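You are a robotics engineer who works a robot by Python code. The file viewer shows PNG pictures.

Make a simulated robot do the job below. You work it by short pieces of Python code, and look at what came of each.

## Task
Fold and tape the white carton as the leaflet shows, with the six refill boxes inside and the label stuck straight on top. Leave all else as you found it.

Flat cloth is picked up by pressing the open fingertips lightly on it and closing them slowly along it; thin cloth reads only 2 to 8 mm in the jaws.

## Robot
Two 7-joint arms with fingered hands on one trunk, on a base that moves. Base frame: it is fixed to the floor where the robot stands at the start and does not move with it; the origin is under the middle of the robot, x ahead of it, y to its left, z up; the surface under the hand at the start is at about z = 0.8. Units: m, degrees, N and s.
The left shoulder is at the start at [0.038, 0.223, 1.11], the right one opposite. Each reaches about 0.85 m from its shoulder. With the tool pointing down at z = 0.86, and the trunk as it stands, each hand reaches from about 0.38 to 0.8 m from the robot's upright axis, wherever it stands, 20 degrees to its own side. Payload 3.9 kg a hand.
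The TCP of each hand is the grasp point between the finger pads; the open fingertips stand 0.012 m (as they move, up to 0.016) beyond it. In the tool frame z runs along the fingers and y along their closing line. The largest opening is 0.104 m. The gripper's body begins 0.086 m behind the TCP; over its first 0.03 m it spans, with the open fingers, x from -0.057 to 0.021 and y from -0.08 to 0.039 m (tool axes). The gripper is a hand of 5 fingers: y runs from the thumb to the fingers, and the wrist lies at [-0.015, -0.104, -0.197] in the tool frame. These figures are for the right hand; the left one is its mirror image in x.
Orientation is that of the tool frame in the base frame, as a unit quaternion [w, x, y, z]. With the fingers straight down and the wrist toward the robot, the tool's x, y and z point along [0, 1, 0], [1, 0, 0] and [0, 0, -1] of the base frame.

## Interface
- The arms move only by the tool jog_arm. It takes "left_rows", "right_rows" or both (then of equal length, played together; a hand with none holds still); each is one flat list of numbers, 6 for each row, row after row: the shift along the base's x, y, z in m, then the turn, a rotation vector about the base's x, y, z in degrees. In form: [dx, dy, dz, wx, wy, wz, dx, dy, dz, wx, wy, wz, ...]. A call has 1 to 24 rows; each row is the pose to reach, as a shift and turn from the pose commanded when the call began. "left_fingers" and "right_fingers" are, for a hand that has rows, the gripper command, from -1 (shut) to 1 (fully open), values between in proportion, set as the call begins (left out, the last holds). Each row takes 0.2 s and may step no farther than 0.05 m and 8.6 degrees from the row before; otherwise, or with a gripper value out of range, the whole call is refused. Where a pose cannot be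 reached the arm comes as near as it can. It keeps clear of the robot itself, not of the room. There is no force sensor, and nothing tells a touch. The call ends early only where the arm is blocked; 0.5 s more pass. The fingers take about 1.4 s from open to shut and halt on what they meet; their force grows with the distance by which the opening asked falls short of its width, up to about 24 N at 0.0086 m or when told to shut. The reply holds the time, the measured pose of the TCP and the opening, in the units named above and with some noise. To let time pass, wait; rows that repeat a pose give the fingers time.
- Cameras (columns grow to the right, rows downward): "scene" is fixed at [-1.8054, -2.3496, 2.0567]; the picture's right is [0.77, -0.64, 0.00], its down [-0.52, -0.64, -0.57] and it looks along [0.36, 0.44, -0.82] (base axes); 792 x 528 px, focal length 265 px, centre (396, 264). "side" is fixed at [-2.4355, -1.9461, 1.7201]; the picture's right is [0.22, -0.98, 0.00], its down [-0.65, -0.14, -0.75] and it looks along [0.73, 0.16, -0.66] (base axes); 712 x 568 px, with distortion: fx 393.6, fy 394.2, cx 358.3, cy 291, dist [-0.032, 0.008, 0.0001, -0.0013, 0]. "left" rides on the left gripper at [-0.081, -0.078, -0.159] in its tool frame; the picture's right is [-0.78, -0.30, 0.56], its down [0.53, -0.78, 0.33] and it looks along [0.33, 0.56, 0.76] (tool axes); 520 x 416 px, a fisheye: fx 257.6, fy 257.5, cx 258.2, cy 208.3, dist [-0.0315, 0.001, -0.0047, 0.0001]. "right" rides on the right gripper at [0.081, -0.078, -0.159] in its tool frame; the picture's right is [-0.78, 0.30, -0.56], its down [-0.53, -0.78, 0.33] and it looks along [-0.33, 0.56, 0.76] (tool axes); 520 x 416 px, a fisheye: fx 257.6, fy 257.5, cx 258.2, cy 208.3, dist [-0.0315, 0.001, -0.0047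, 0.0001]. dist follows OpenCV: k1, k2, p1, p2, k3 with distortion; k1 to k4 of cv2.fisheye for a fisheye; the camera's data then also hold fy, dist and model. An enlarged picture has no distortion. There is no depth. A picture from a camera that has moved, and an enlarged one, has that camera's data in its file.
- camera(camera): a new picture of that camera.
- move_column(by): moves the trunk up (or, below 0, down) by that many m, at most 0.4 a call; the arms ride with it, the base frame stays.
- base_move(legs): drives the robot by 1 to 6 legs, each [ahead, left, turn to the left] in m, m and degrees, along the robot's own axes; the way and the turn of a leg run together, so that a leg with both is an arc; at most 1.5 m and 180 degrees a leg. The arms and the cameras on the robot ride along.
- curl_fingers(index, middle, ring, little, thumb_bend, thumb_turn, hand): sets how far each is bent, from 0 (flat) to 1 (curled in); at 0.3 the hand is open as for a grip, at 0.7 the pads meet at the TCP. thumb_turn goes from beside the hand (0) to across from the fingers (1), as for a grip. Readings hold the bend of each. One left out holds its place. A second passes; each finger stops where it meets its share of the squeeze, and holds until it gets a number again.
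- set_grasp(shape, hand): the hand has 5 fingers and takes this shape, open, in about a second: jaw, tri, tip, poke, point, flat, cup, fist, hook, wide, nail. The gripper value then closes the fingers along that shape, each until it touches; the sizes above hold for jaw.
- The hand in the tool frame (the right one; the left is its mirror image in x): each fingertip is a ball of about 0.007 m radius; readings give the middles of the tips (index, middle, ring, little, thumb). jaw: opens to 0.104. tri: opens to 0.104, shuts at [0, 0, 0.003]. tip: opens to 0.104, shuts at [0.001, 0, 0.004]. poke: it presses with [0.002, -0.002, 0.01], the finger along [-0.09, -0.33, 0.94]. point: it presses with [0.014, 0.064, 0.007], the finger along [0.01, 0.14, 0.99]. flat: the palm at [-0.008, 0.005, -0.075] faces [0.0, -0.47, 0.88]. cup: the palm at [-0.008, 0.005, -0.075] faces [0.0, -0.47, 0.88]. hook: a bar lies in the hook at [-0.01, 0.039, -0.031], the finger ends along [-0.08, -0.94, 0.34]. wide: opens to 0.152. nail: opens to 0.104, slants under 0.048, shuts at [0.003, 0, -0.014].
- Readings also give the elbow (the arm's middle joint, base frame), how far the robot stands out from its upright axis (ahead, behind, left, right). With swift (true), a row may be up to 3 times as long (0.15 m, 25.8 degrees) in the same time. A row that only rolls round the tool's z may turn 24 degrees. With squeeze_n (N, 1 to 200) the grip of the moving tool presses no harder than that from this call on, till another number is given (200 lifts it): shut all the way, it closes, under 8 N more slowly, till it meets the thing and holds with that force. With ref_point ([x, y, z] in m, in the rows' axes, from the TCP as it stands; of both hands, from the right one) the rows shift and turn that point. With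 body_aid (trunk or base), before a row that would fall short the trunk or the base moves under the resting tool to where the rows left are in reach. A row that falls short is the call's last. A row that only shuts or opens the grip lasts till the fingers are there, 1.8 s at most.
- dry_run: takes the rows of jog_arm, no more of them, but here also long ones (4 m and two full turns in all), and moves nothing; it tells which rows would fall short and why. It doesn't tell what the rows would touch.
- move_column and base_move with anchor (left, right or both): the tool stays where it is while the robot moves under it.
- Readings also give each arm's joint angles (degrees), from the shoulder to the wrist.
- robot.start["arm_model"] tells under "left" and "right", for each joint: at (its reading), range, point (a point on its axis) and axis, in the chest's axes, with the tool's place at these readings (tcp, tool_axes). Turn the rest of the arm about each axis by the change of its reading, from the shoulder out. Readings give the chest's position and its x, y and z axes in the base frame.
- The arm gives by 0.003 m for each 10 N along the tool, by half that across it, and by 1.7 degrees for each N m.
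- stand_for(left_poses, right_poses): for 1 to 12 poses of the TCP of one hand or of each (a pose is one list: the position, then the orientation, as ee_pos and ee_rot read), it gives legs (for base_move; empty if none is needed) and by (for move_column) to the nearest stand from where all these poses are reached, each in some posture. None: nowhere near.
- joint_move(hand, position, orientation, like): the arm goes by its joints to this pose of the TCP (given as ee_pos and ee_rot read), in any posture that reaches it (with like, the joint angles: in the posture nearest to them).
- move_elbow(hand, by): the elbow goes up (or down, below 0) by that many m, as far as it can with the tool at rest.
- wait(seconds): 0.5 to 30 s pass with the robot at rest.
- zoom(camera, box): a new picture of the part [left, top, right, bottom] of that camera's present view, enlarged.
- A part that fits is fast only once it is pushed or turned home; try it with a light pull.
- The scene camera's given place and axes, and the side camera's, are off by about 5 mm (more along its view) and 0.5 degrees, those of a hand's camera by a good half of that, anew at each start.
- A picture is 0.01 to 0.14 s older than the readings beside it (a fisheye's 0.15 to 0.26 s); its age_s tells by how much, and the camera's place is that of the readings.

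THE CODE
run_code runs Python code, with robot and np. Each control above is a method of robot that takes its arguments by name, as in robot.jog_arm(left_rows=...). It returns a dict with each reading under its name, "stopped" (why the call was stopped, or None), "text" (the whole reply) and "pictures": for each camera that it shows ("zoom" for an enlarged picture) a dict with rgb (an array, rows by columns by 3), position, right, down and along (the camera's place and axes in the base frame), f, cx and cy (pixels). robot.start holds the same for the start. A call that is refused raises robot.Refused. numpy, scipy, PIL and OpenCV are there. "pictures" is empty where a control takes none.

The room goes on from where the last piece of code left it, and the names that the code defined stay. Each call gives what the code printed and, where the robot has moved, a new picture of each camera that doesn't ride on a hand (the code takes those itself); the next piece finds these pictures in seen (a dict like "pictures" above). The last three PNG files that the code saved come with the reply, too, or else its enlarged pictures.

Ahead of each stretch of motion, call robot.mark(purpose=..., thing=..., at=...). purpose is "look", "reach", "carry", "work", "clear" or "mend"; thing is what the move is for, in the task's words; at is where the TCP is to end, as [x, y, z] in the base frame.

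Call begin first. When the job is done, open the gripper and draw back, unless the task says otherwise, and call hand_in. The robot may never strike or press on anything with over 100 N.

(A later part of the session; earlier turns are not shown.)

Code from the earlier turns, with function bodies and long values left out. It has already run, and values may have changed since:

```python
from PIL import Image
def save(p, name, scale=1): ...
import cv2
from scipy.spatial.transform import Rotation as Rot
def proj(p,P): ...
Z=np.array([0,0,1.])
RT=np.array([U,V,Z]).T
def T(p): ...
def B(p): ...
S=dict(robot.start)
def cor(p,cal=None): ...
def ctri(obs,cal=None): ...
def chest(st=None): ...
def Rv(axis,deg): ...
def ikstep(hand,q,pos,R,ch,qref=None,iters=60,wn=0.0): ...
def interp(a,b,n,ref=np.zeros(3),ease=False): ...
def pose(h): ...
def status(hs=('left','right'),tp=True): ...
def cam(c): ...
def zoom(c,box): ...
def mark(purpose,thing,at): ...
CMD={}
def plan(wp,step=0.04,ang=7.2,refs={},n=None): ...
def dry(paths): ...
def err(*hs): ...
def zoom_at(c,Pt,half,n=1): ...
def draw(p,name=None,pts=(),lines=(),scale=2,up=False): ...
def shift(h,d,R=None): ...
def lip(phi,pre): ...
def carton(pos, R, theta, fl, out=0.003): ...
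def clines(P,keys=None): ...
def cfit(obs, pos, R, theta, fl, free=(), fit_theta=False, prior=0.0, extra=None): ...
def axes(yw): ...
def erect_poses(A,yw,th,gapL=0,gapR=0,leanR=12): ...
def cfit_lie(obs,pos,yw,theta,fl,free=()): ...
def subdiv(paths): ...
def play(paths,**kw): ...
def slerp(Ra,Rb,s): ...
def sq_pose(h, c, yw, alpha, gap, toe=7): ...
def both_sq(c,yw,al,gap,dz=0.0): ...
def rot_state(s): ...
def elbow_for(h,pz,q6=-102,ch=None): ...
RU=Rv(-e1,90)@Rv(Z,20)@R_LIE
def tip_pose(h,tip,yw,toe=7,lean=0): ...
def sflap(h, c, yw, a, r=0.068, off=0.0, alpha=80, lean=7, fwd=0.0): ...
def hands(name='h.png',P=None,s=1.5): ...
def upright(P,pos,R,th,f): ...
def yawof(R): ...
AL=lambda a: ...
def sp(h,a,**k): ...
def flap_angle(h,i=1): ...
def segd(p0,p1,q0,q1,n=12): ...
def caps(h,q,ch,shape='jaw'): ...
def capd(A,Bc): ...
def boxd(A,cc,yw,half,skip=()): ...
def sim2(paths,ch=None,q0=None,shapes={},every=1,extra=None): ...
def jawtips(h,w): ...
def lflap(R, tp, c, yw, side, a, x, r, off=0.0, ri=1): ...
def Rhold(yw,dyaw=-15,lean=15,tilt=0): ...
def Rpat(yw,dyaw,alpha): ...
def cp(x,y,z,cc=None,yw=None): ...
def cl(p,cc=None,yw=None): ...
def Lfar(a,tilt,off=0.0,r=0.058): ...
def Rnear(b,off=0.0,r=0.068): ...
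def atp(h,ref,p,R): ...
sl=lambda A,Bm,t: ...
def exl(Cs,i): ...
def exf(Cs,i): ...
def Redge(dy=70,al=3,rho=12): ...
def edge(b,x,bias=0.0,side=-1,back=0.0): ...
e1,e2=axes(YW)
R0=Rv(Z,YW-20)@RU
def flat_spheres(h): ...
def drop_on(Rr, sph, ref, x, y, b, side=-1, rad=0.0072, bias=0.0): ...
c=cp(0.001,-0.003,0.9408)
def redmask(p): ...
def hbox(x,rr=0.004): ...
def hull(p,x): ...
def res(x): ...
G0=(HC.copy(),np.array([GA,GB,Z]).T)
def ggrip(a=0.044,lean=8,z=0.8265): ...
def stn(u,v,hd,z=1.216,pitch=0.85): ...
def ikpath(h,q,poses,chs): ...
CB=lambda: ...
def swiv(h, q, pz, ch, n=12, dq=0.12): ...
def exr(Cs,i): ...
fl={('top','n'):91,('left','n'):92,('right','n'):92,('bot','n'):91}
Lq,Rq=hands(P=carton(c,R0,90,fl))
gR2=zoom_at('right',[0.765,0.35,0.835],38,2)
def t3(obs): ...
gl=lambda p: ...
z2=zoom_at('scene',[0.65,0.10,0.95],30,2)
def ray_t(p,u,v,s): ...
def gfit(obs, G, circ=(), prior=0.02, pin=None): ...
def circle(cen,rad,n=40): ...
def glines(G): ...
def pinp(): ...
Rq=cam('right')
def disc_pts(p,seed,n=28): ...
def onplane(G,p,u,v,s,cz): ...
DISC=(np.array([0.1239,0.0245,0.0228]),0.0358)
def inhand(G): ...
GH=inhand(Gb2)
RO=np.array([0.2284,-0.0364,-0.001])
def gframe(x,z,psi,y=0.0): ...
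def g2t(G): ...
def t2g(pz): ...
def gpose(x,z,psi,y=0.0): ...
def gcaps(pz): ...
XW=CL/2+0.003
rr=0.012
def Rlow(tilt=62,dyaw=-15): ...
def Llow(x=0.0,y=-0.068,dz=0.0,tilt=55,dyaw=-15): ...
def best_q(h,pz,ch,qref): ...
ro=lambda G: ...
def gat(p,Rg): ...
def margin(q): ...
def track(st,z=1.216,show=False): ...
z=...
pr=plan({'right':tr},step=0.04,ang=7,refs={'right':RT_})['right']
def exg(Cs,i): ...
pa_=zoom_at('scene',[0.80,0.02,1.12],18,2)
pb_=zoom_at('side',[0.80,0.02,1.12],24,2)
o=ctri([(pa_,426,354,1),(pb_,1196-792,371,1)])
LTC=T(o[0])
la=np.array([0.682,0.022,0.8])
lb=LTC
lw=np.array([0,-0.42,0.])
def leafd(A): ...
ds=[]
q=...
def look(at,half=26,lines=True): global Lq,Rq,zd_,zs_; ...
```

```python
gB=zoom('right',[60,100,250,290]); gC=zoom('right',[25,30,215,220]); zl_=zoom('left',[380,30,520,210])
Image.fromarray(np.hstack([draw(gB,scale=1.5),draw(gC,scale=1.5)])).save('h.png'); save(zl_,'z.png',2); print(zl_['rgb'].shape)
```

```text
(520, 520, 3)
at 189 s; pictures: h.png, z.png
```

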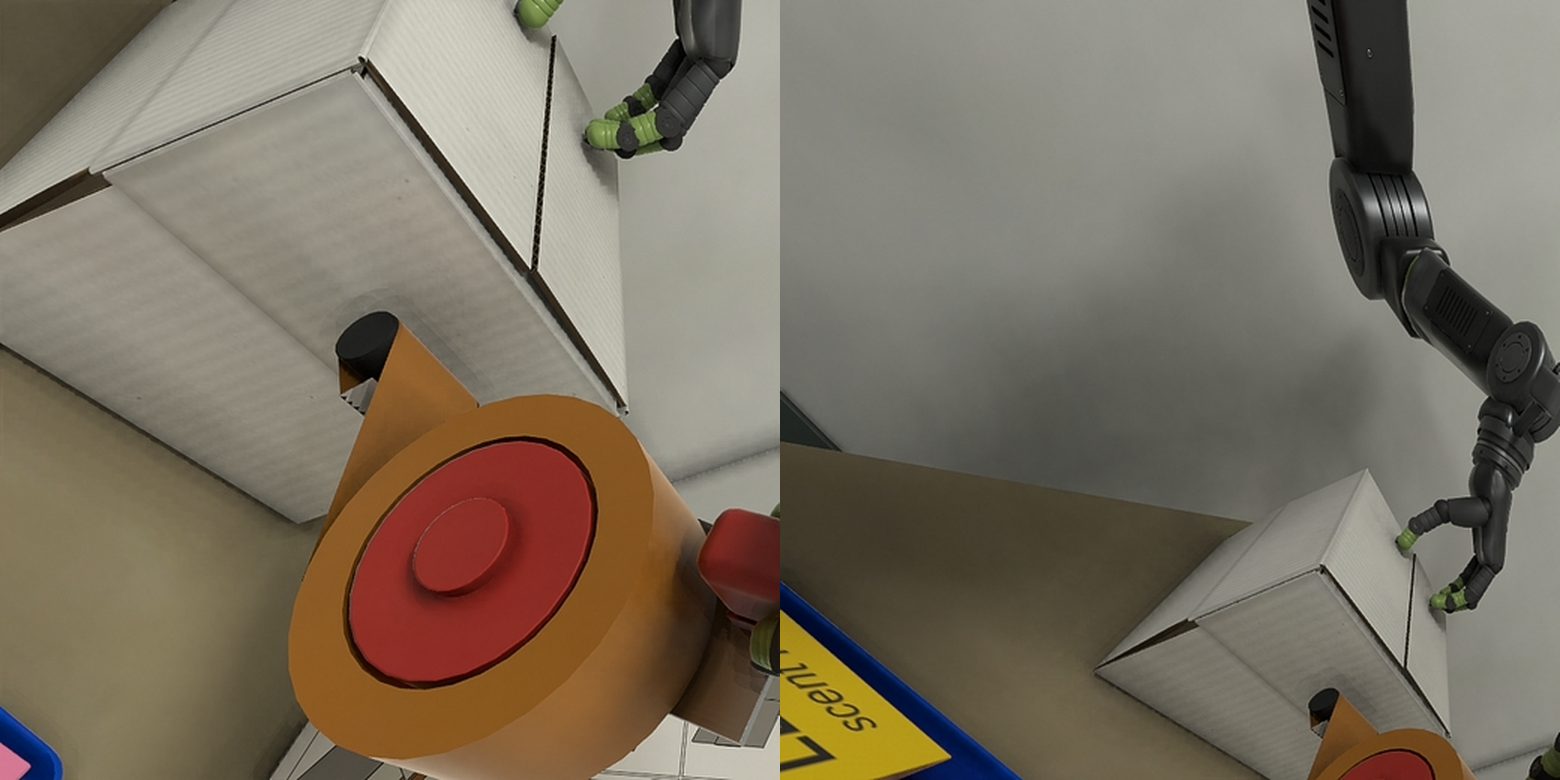

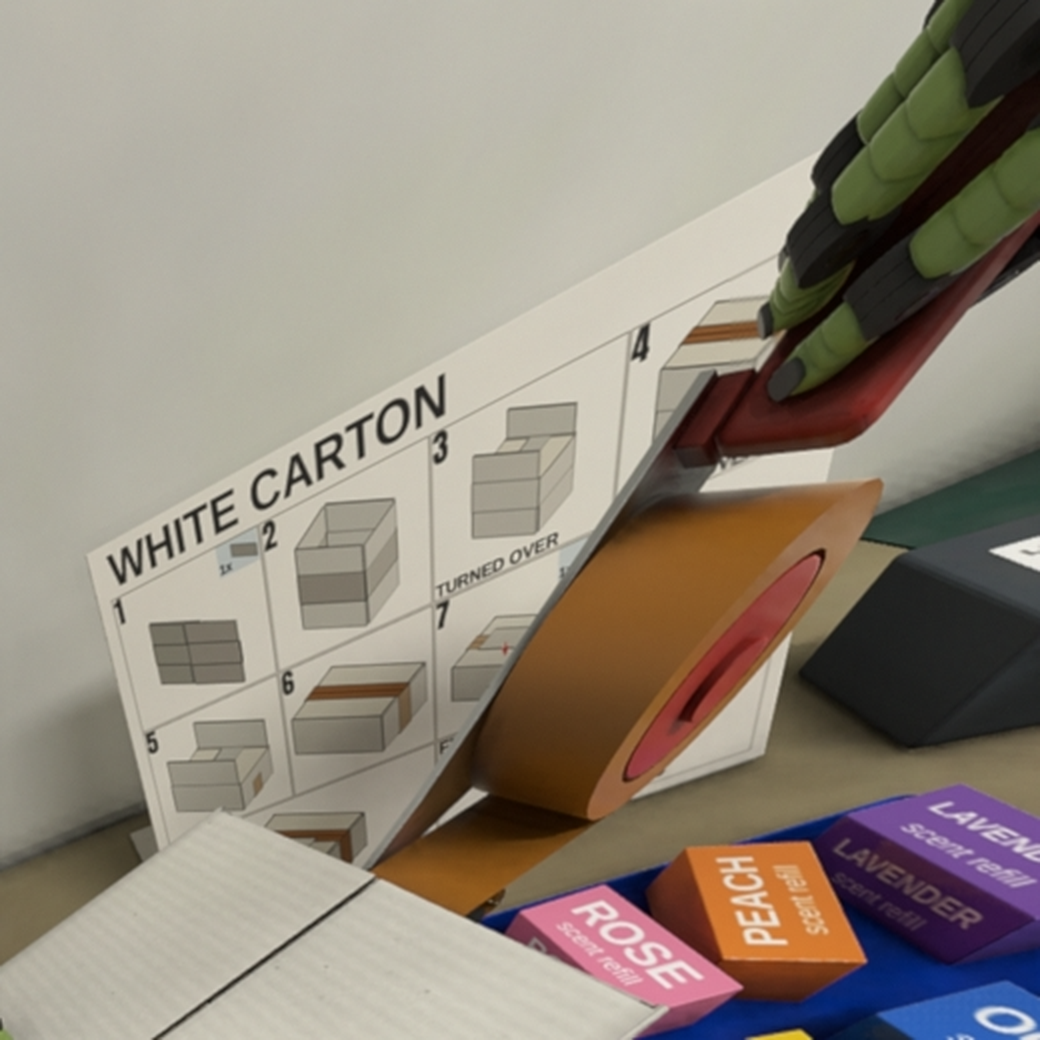

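```python
oB=[(gB,366,336,1.5,'rol'),(gB,341,397,1.5,'bt'),(gB,373,377,1.5,'br'),(gB,461,544,1.5,'hub'),(gB,740,742,1.5,'pc'),(zd_,458,495,1.3,'rol'),(zl_,734,680,2,'hub')]
ci=[(gB,u,v,1)+DISC for u,v in disc_pts(gB,(260,400),16)]
Gp=gfit(oB,t2g(pose('right')),ci,prior=0.005); GHo=GH; GH=inhand(Gp); print('turn in hand',np.degrees(Rot.from_matrix(GHo[1].T@GH[1]).as_rotvec()).round(1))
print('roller',cl(ro(Gp)).round(4),'axes',(Gp[1].T@np.array([e1,e2,Z]).T).round(3).tolist())
obs=[(gB,352,72,1.5,'right',0),(gB,104,174,1.5,'right',3),(gB,622,412,1.5,'right',1),(gB,298,522,1.5,'rightf',2),(gB,530,272,1.5,'botn',2),(gB,552,37,1.5,'botn',1),
(zl_,220,812,2,'topn',0),(zl_,374,873,2,'topn',1),(zl_,667,1008,2,'botn',3),(gC,587,469,1.5,'bot',0),(gC,313,668,1.5,'botf',2),(zd_,326,430,1.3,'bot',1),(zd_,538,695,1.3,'rightf',2),(Lq,376,601,1.5,'botn',0)]
pos,R,th,fl=cfit(obs,c,R0,90,{('top','n'):88,('bot','n'):88,('left','n'):90,('right','n'):90},free=[('top','n'),('bot','n')],fit_theta=True); print(yawof(R),cl(pos).round(4))
P=carton(pos,R,th,fl); print('right wall',cl(P['right']).round(4).tolist()); print('near',cl(P['botn']).round(4).tolist()); print('far',cl(P['topn']).round(4).tolist())
Image.fromarray(np.hstack([draw(gB,lines=clines(P,('right','botn','topn'))+glines(Gp)[:5],scale=1.5),draw(zl_,lines=clines(P,('right','botn','topn'))+glines(Gp)[:5],scale=1.5)])).save('h.png')
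```

```text
res [0.8 1.1 0.5 0.7 1.4 2.5 2.7] [-0.  -0.9 -0.3 -0.2  0.1 -0.2  0.2 -0.3 -0.6  0.   0.5  0.6  0.2 -0.1 -0.  -0.3 -0.3]
turn in hand [-0.3 -0.6  0.7]
roller [ 0.168  -0.002   0.9427] axes [[-0.569, -0.014, -0.822], [0.822, 0.007, -0.57], [0.013, -1.0, 0.007]]
res mm [1.4 2.3 1.3 2.5 3.8 2.8 4.8 3.4 2.8 1.1 6.3 1.7 1.3 4.7]
pos [0.4829 0.0931 0.9394] rot vs guess [ 0.5 -0.5 -1.8] theta 91.2 {('top', 'n'): np.float64(89.1), ('bot', 'n'): np.float64(90.1), ('left', 'n'): 90, ('right', 'n'): 90}
22.017721886265765 [0.0016 0.0005 0.9394]
right wall [[0.1329, -0.0948, 0.9858], [0.1349, 0.0866, 0.9878], [0.1346, 0.0877, 0.8918], [0.1326, -0.0938, 0.8899]]
near [[-0.1255, -0.0884, 0.9924], [-0.1227, 0.0, 0.9932], [0.1297, -0.0078, 0.9922], [0.1269, -0.0963, 0.9914]]
far [[0.129, 0.0882, 0.9934], [0.1262, -0.0002, 0.9938], [-0.1261, 0.0076, 0.9948], [-0.1234, 0.0961, 0.9945]]
at 189 s; pictures: h.png
```

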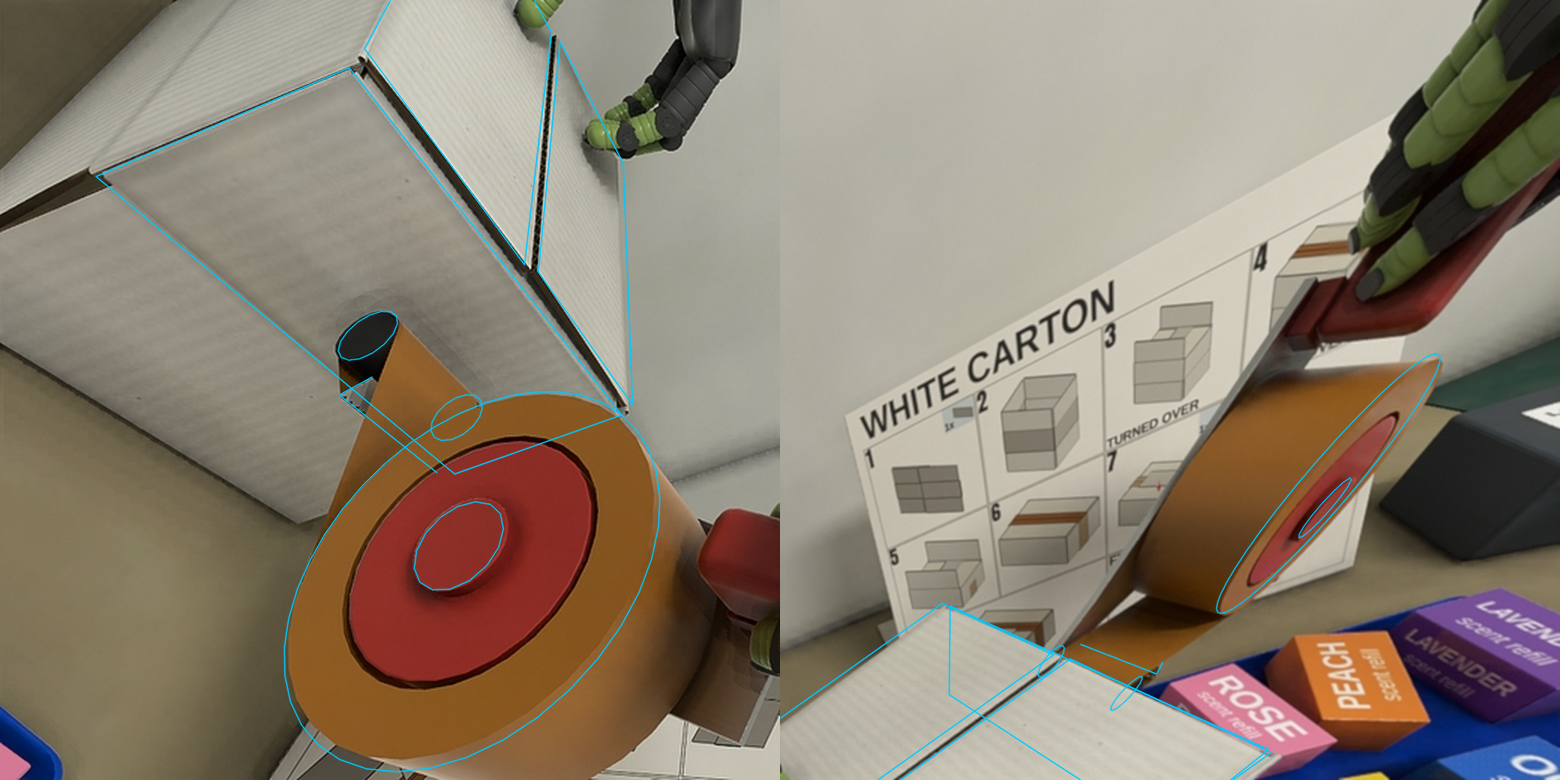

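```python
def seam_pts(p,xs,z=0.9965,w=0.012):
    q=cor(p); im=cv2.cvtColor(np.asarray(p['rgb']).astype(np.uint8),cv2.COLOR_RGB2GRAY).astype(np.float32); out=[]
    for x in xs:
        ys=np.linspace(-w,w,97); uv=proj(q,B(np.array([cp(x,y,z) for y in ys]))).astype(np.float32); g=cv2.remap(im,uv[None,:,0],uv[None,:,1],cv2.INTER_LINEAR)[0]
        d=np.maximum(np.median(g)-g-15,0); out.append((x,float((d*ys).sum()/max(d.sum(),1e-6)),float(d.max())))
    return np.array(out)
print(seam_pts(Lq,np.arange(-0.075,0.125,0.025)).round(4).T)
print(seam_pts(gB,np.arange(-0.11,0.125,0.04)).round(4).T)
o=ctri([(gB,533,271,1.5),(zl_,375,874,2)]); print('seam right end',cl(T(o[0])).round(4),o[1])
o=ctri([(gB,364,58,1.5),(zl_,667,1008,2),(zd_,326,428,1.3)]); print('near right top',cl(T(o[0])).round(4),o[1])
o=ctri([(gB,627,408,1.5),(zl_,220,812,2)]); print('far right top',cl(T(o[0])).round(4),o[1])
o=ctri([(gC,587,469,1.5),(Lq,376,602,1.5)]); print('near left top',cl(T(o[0])).round(4),o[1])
```

```text
[[ -0.075   -0.05    -0.025    0.       0.025    0.05     0.075    0.1   ]
 [ -0.0025  -0.0029  -0.0033  -0.004   -0.0046  -0.0051  -0.0057  -0.006 ]
 [108.0527  99.1699 103.748  105.7852 112.2461 121.0713 125.9424  92.8281]]
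[[ -0.11    -0.07    -0.03     0.01     0.05     0.09  ]
 [ -0.0016  -0.0033  -0.0035  -0.0046  -0.0054  -0.0064]
 [ 84.7109 120.2012 138.9102 160.0049 127.8125 155.7676]]
seam right end [ 0.1287 -0.0031  0.993 ] [0.0003, 0.0003]
near right top [ 0.1295 -0.0967  0.9909] [0.002, 0.0028, 0.0014]
far right top [0.1304 0.087  0.9896] [0.0013, 0.0013]
near left top [-0.1315 -0.0904  0.9893] [0.0008, 0.0008]
at 189 s; pictures: none, as the robot has not moved
```

```python
c=cp(-0.0005,-0.0017,0.9405); YW=22.45; e1,e2=axes(YW); R0=Rv(Z,YW-20)@RU; ZT=0.993; RT_=GH[0]+GH[1]@RO
print('roller now',cl(pose('right')[0]+pose('right')[1]@RT_).round(4))
pr=plan({'right':[gpose(XW+rr+0.006,ZT-0.052,-37),gpose(XW+rr-0.005,ZT-0.052,-37)]},step=0.008,refs={'right':RT_})['right']
mark('work','tape on the white carton',pr[-1][0])
r=play({'right':pr}); err(); print('roller now',cl(pose('right')[0]+pose('right')[1]@RT_).round(4))
gB0=gB; gB=zoom('right',[60,100,250,290]); gD=zoom('right',[90,135,170,215]); zd_=zoom_at('side',cp(0.15,0,0.95),12,3)
Image.fromarray(np.hstack([draw(gB,lines=glines(t2g(pose('right')))[:5],scale=1.5),draw(gD,scale=1.5)])).save('h.png'); save(zd_,'z.png',1.3)
```

```text
roller now [0.1685 0.0037 0.9427]
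left dev mm [-2.3 -1.6  6.2] deg [ 0.6  -0.1   0.16]
right dev mm [ 0.8 -1.5  0.4] deg [-0.62 -0.28 -0.16]
roller now [0.1425 0.0006 0.9398]
at 191 s; pictures: scene, side, h.png, z.png
```

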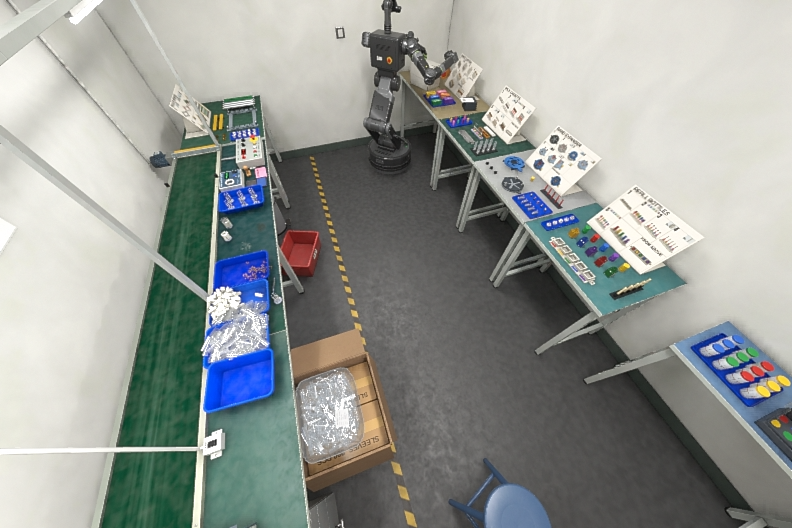

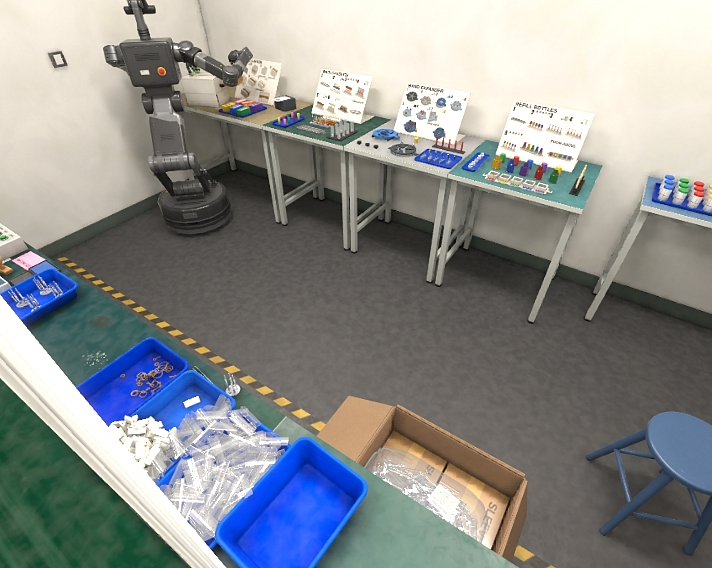

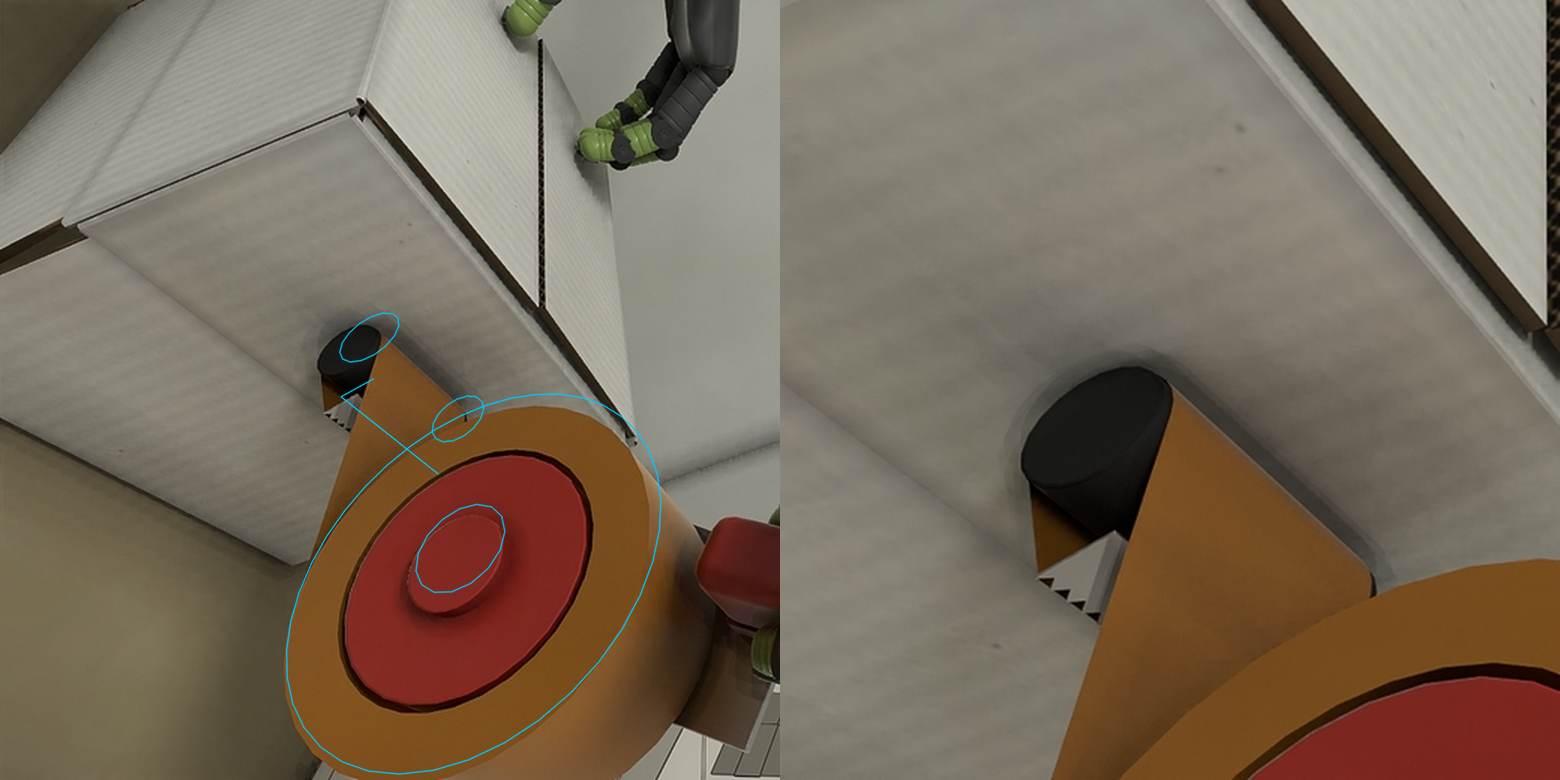

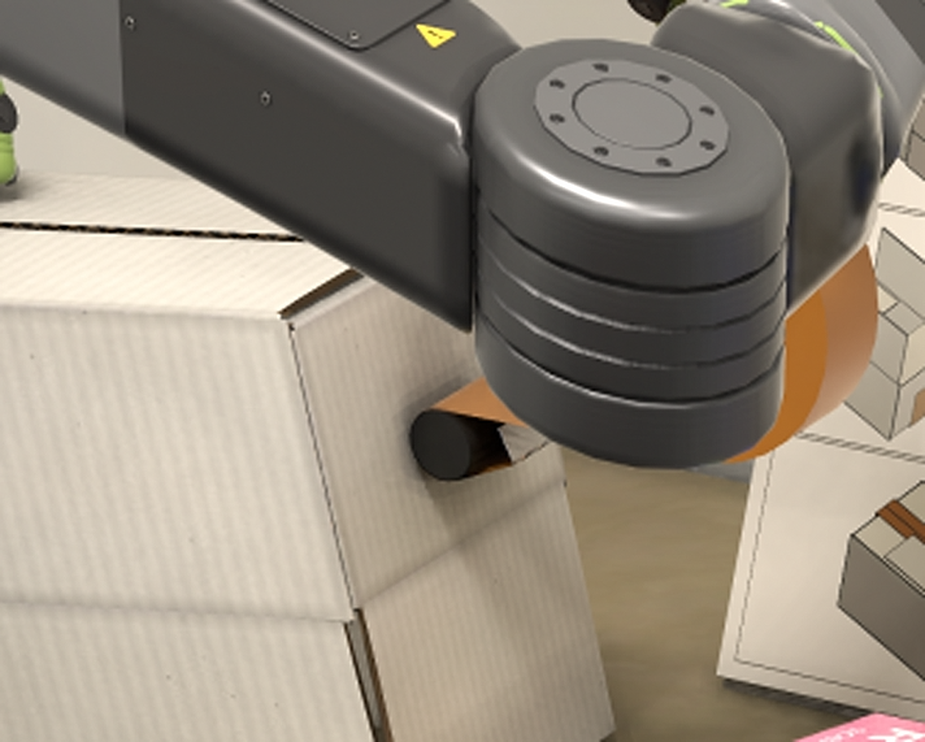

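```python
def gnow(gB,pts,extra=(),seed=(260,400),s=1.5):
    oB=[(gB,u,v,s,k) for k,(u,v) in pts.items()]+list(extra); ci=[(gB,u,v,1)+DISC for u,v in disc_pts(gB,seed,16)]
    Gp=gfit(oB,t2g(pose('right')),ci,prior=0.005); h=inhand(Gp)
    print('turn in hand',np.degrees(Rot.from_matrix(GH[1].T@h[1]).as_rotvec()).round(1),'roller',cl(ro(Gp)).round(4),'axes',(Gp[1].T@np.array([e1,e2,Z]).T).round(3).tolist()); return Gp
Gp=gnow(gB,{'rol':(349,351),'bt':(324,414),'br':(358,394),'hub':(453,562),'pc':(746,752)})
pr=[gpose(XW+rr-0.005,ZT-0.052+d,-37+d*100) for d in (0.004,0.012,0.021,0.029,0.033)]
mark('work','tape on the white carton',pr[-1][0])
r=play({'right':pr}); err(); print('roller cmd',cl(CMD['right'][0]+CMD['right'][1]@RT_).round(4))
gB=zoom('right',[60,100,250,290]); gD=zoom('right',[80,145,170,235]); zd_=zoom_at('side',cp(0.15,0,0.95),12,3)
Image.fromarray(np.hstack([draw(gB,lines=glines(t2g(pose('right')))[:5],scale=1.5),draw(gD,scale=1.5)])).save('h.png'); save(zd_,'z.png',1.3)
```

```text
res [0.3 0.3 0.5 0.3 0.2] [ 0.3 -0.2  0.1  0.1 -0.  -0.1  0.2  0.1 -0.4 -0.1  0.6  0.4 -0.1 -0.1 -0.3 -0.1  0.3]
turn in hand [-1.2 -0.3  2. ] roller [ 0.1474 -0.0001  0.9337] axes [[-0.563, -0.003, -0.826], [0.826, 0.018, -0.563], [0.017, -1.0, -0.008]]
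left dev mm [-2.3 -1.5  6.2] deg [ 0.39 -0.24  0.17]
right dev mm [ 0.1 -0.4 -0. ] deg [-0.25 -0.    0.11]
roller cmd [0.1393 0.     0.974 ]
at 192 s; pictures: scene, side, h.png, z.png
```

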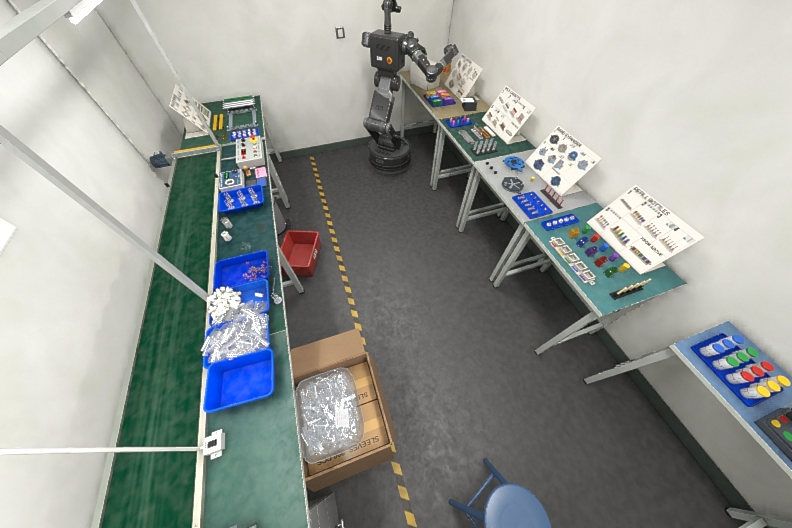

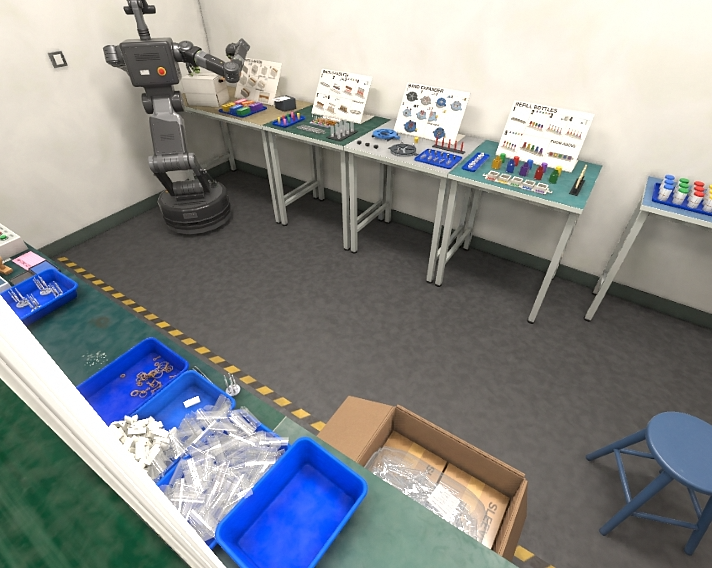

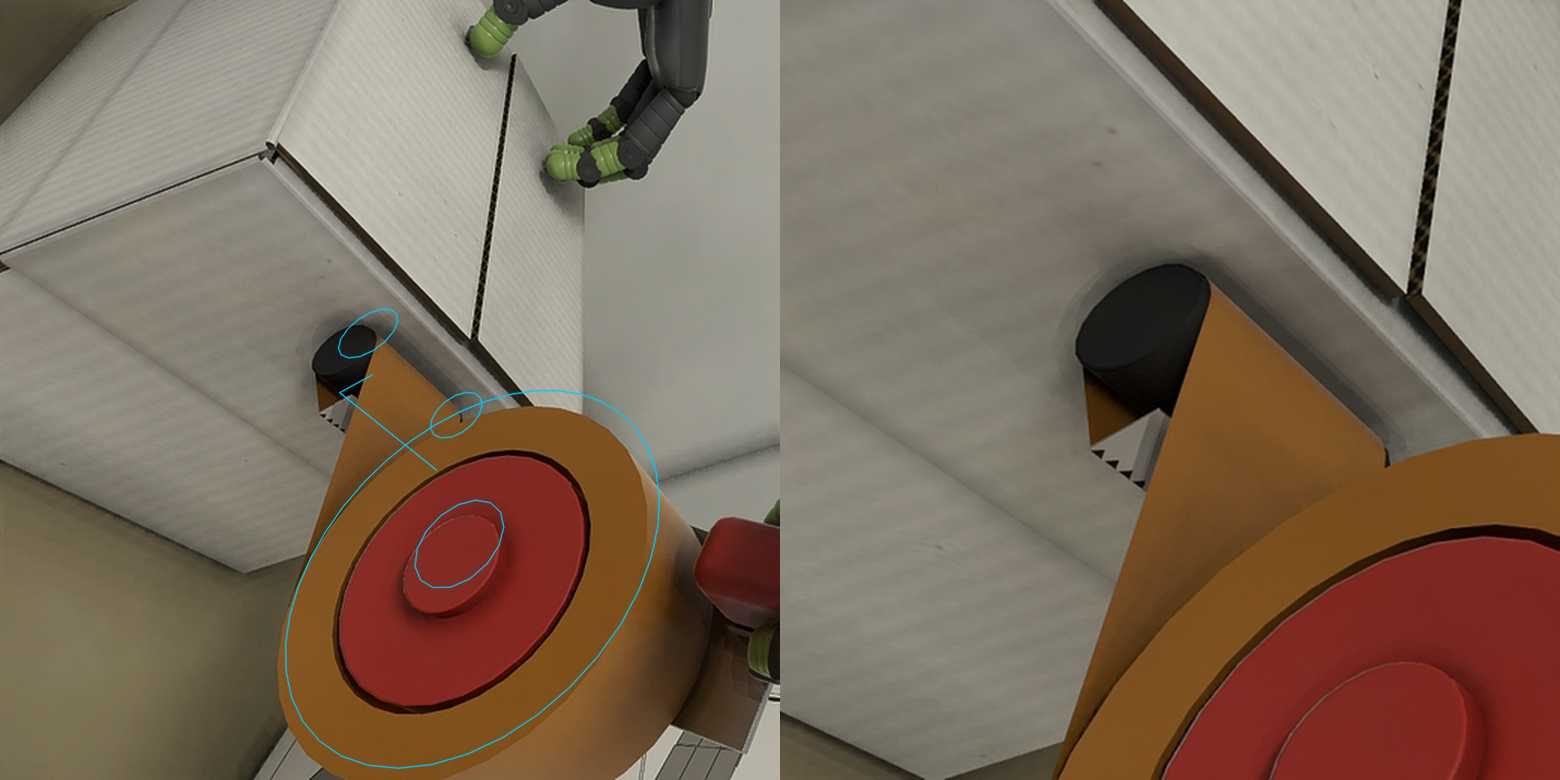

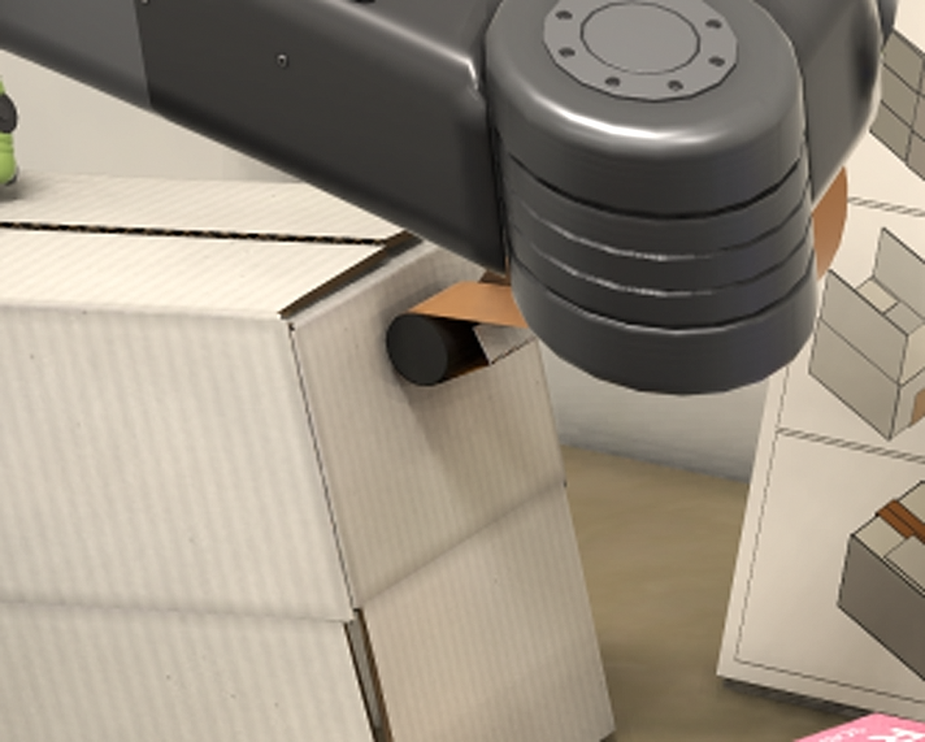

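```python
Gp=gnow(gB,{'rol':(344,351),'bt':(319,414),'br':(352,395),'hub':(450,562),'pc':(746,752)})
for n,a,b in (('roller cap',(344,351),(417,349)),('wall near top',(261,158),(294,331)),('wall near bottom',(6,262),(356,606)),('flap corner',(279,145),(281,316)),('seam end',(474,340),(386,243)),('lower far',(245,572),(613,738))):
    o=ctri([(gB,*a,1.5),(zd_,*b,1.3)]); print(n,cl(T(o[0])).round(4),o[1])
print([onplane(G0,gR2,u,v,1.6,-0.028).round(4) for u,v in ((538,400),(690,520),(735,555),(493,648))])
zq=zoom_at('side',cp(0.145,0,0.968),5,4); zq2=zoom_at('scene',cp(0.145,0,0.968),6,4)
Image.fromarray(np.hstack([draw(zq,scale=1)[:528],draw(zq2,scale=1)[:528]])).save('z.png')
zq3=zoom('right',[105,160,165,220]); save(zq3,'h.png',1.6)
```

```text
res [0.2 0.3 0.3 0.3 0.3] [ 0.3 -0.5  0.  -0.1  0.3  0.3  0.1  0.  -0.7  0.4  0.2  0.3  0.  -0.2 -0.2 -0.5  0.2]
turn in hand [-0.7 -0.3  2.5] roller [ 0.1481 -0.0017  0.9669] axes [[-0.514, -0.007, -0.858], [0.858, 0.013, -0.514], [0.014, -1.0, -0.001]]
roller cap [ 0.1449 -0.0252  0.9654] [0.0012, 0.0012]
wall near top [ 0.1308 -0.0877  0.9863] [0.0003, 0.0003]
wall near bottom [ 0.1311 -0.0866  0.8926] [0.0008, 0.0008]
flap corner [ 0.1269 -0.0878  0.9913] [0.0005, 0.0005]
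seam end [0.1242 0.0048 0.9943] [0.0, 0.0]
lower far [0.1272 0.095  0.7971] [0.0008, 0.0008]
[array([ 0.2164, -0.0394, -0.028 ]), array([ 0.1862, -0.0324, -0.028 ]), array([ 0.1772, -0.0303, -0.028 ]), array([ 0.1971,  0.0007, -0.028 ])]
at 192 s; pictures: z.png, h.png
```

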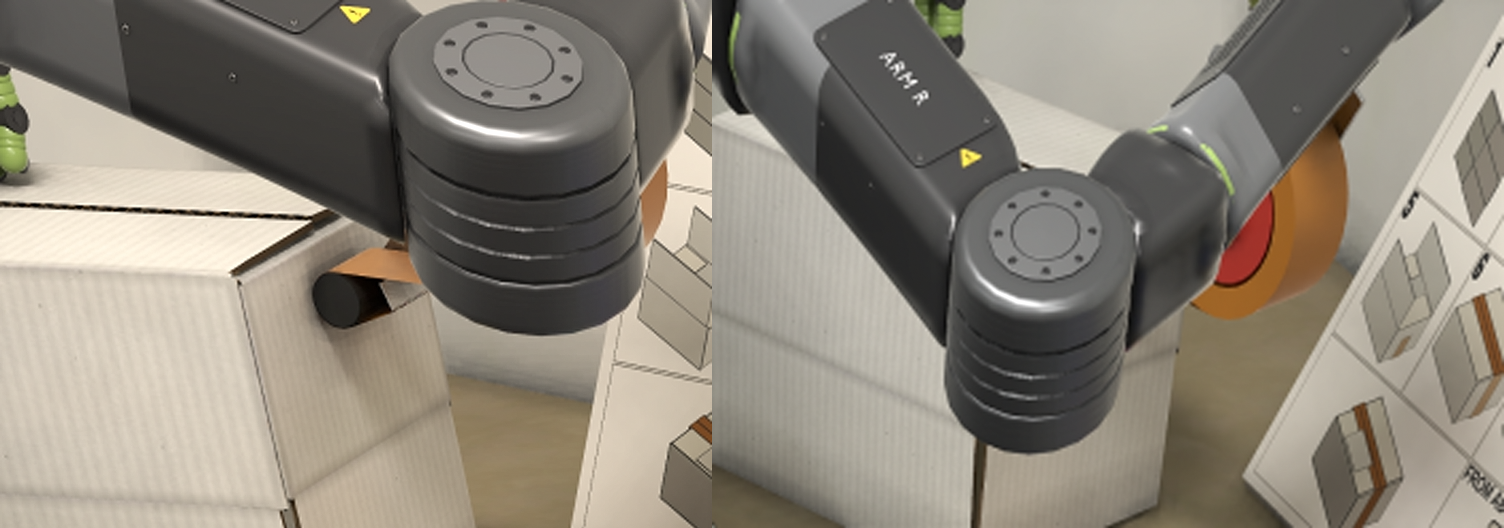

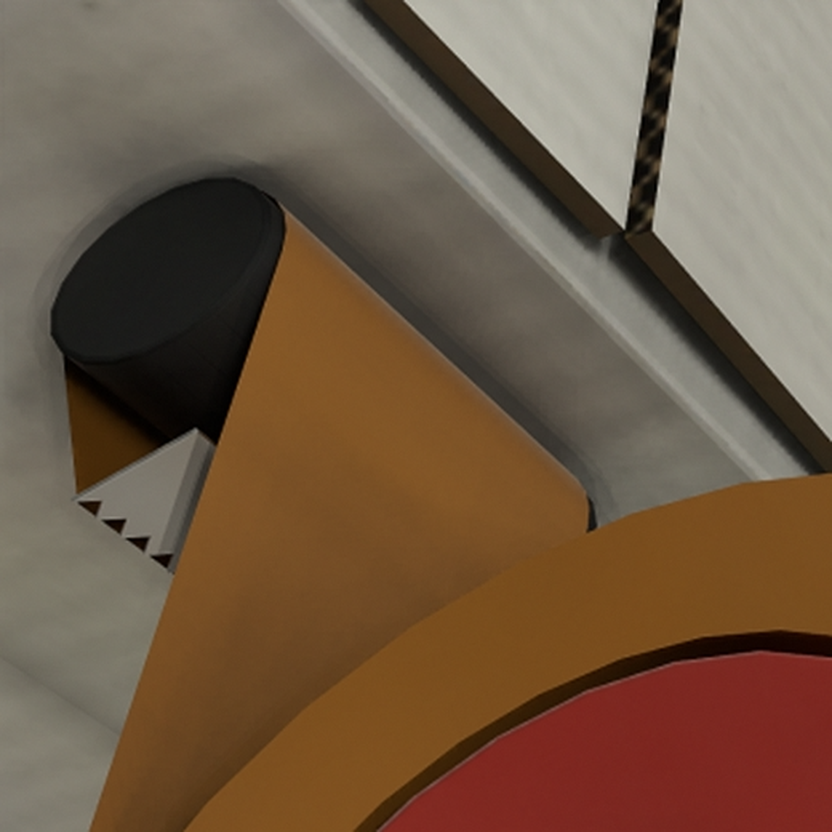

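```python
GH=inhand(Gp); RT_=GH[0]+GH[1]@RO; XR_=0.1315
print('cmd roller',cl(CMD['right'][0]+CMD['right'][1]@RT_).round(4))
pr=plan({'right':[gpose(XR_+rr+0.007,ZT-0.04,-45),gpose(XR_+rr+0.006,ZT-0.055,-60),gpose(XR_+rr+0.002,ZT-0.055,-63)]},step=0.012,ang=6,refs={'right':RT_})['right']
def exg(Cs,i):
    A=dict(Cs['right']); A.update(gcaps(pr[i])); return 'lowest %.3f leaflet %.3f'%(min(min(a[2],b[2])-r_ for a,b,r_ in A.values()),leafd(A))
sim2({'right':pr},extra=exg); dry({'right':pr});
```

```text
cmd roller [ 0.1471 -0.0012  0.9674]
0 r [ 121  130 -102  116  132  -57  -88] e0.000 el[ 0.28 -0.47  1.11]  | 0.236 cam-upper lowest 0.944 leaflet 0.141
1 r [ 123  131 -104  114  134  -58  -90] e0.000 el[ 0.27 -0.47  1.11]  | 0.236 cam-upper lowest 0.941 leaflet 0.137
2 r [ 125  133 -106  111  136  -59  -93] e0.000 el[ 0.27 -0.47  1.1 ]  | 0.236 cam-upper lowest 0.937 leaflet 0.132
3 r [ 126  134 -109  109  138  -60  -95] e0.000 el[ 0.26 -0.47  1.09]  | 0.236 cam-upper lowest 0.933 leaflet 0.127
4 r [ 128  135 -111  107  140  -62  -97] e0.000 el[ 0.26 -0.46  1.08]  | 0.236 cam-upper lowest 0.930 leaflet 0.122
5 r [ 130  136 -113  104  142  -63  -99] e0.000 el[ 0.26 -0.46  1.07]  | 0.236 cam-upper lowest 0.923 leaflet 0.118
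6 r [ 132  137 -115  102  143  -64 -101] e0.000 el[ 0.26 -0.46  1.06]  | 0.236 cam-upper lowest 0.914 leaflet 0.113
7 r [ 134  138 -117   99  145  -66 -103] e0.000 el[ 0.26 -0.45  1.05]  | 0.236 cam-upper lowest 0.906 leaflet 0.109
8 r [ 135  138 -119   97  146  -68 -105] e0.000 el[ 0.26 -0.45  1.05]  | 0.236 cam-upper lowest 0.897 leaflet 0.104
9 r [ 137  139 -121   94  148  -69 -106] e0.000 el[ 0.26 -0.44  1.04]  | 0.236 cam-upper lowest 0.889 leaflet 0.100
10 r [ 139  140 -123   91  149  -71 -108] e0.000 el[ 0.26 -0.44  1.03]  | 0.236 cam-upper lowest 0.880 leaflet 0.096
11 r [ 141  141 -125   88  151  -73 -109] e0.000 el[ 0.26 -0.43  1.02]  | 0.236 cam-upper lowest 0.874 leaflet 0.093
12 r [ 142  141 -126   87  151  -74 -109] e0.000 el[ 0.26 -0.43  1.02]  | 0.236 cam-upper lowest 0.871 leaflet 0.092
dry: every row is in reach
at 192 s; pictures: scene, side
```

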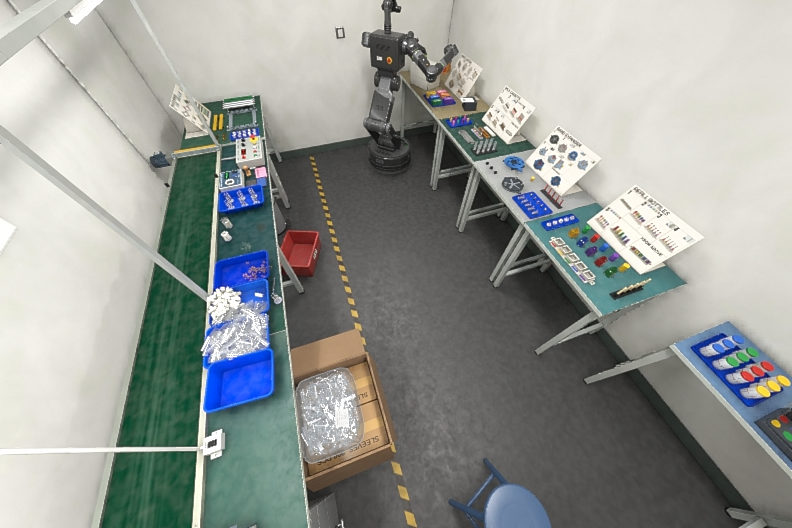

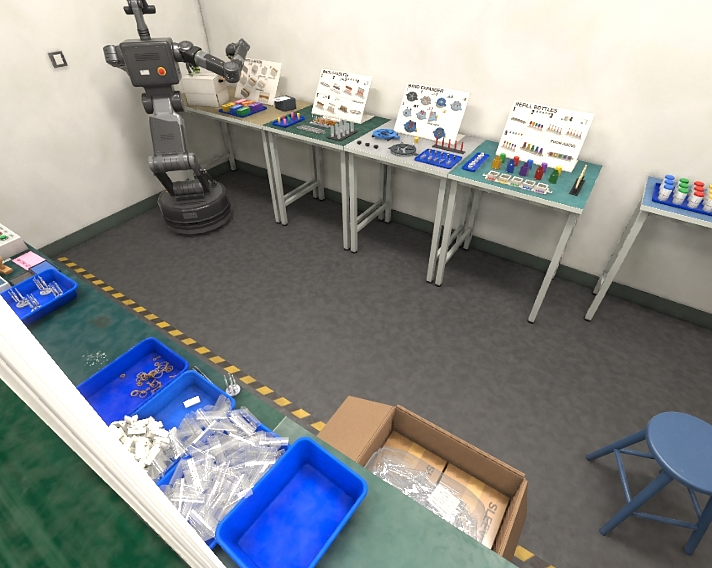

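```python
pr=plan({'right':[gpose(XR_+rr+0.013,ZT-0.036,-42),gpose(XR_+rr+0.013,ZT-0.052,-58),gpose(XR_+rr+0.010,ZT-0.055,-62)]},step=0.022,ang=6,refs={'right':RT_})['right']
mark('mend','tape on the white carton',pr[-1][0])
r=play({'right':pr}); err(); status(('right',),False); print('roller cmd',cl(CMD['right'][0]+CMD['right'][1]@RT_).round(4))
gB=zoom('right',[60,100,250,290]); zd_=zoom_at('side',cp(0.15,0,0.95),12,3)
Image.fromarray(np.hstack([draw(gB,lines=glines(t2g(pose('right')))[:5],scale=1.5),draw(gB,scale=1.5)])).save('h.png'); save(zd_,'z.png',1.3)
```

```text
left dev mm [-2.4 -1.5  6.2] deg [ 0.39 -0.24  0.17]
right dev mm [ 0.8 -0.7 -0.3] deg [ 0.05 -0.04 -0.11]
right tcp [ 0.6115 -0.2098  1.0026] q [ 142  141 -125   86  151  -74 -108] elbow [ 0.261 -0.423  1.018] bend [0.69, 0.69, 0.72, 0.76, 0.7, 1.0] w 0.018
t 194.4 robot [ 0.04  -0.023] 45.0 chest [ 0.021 -0.041  1.218] pitch 0.8 [-0.33, 0.062]
roller cmd [0.1535 0.     0.938 ]
at 194 s; pictures: scene, side, h.png, z.png
```

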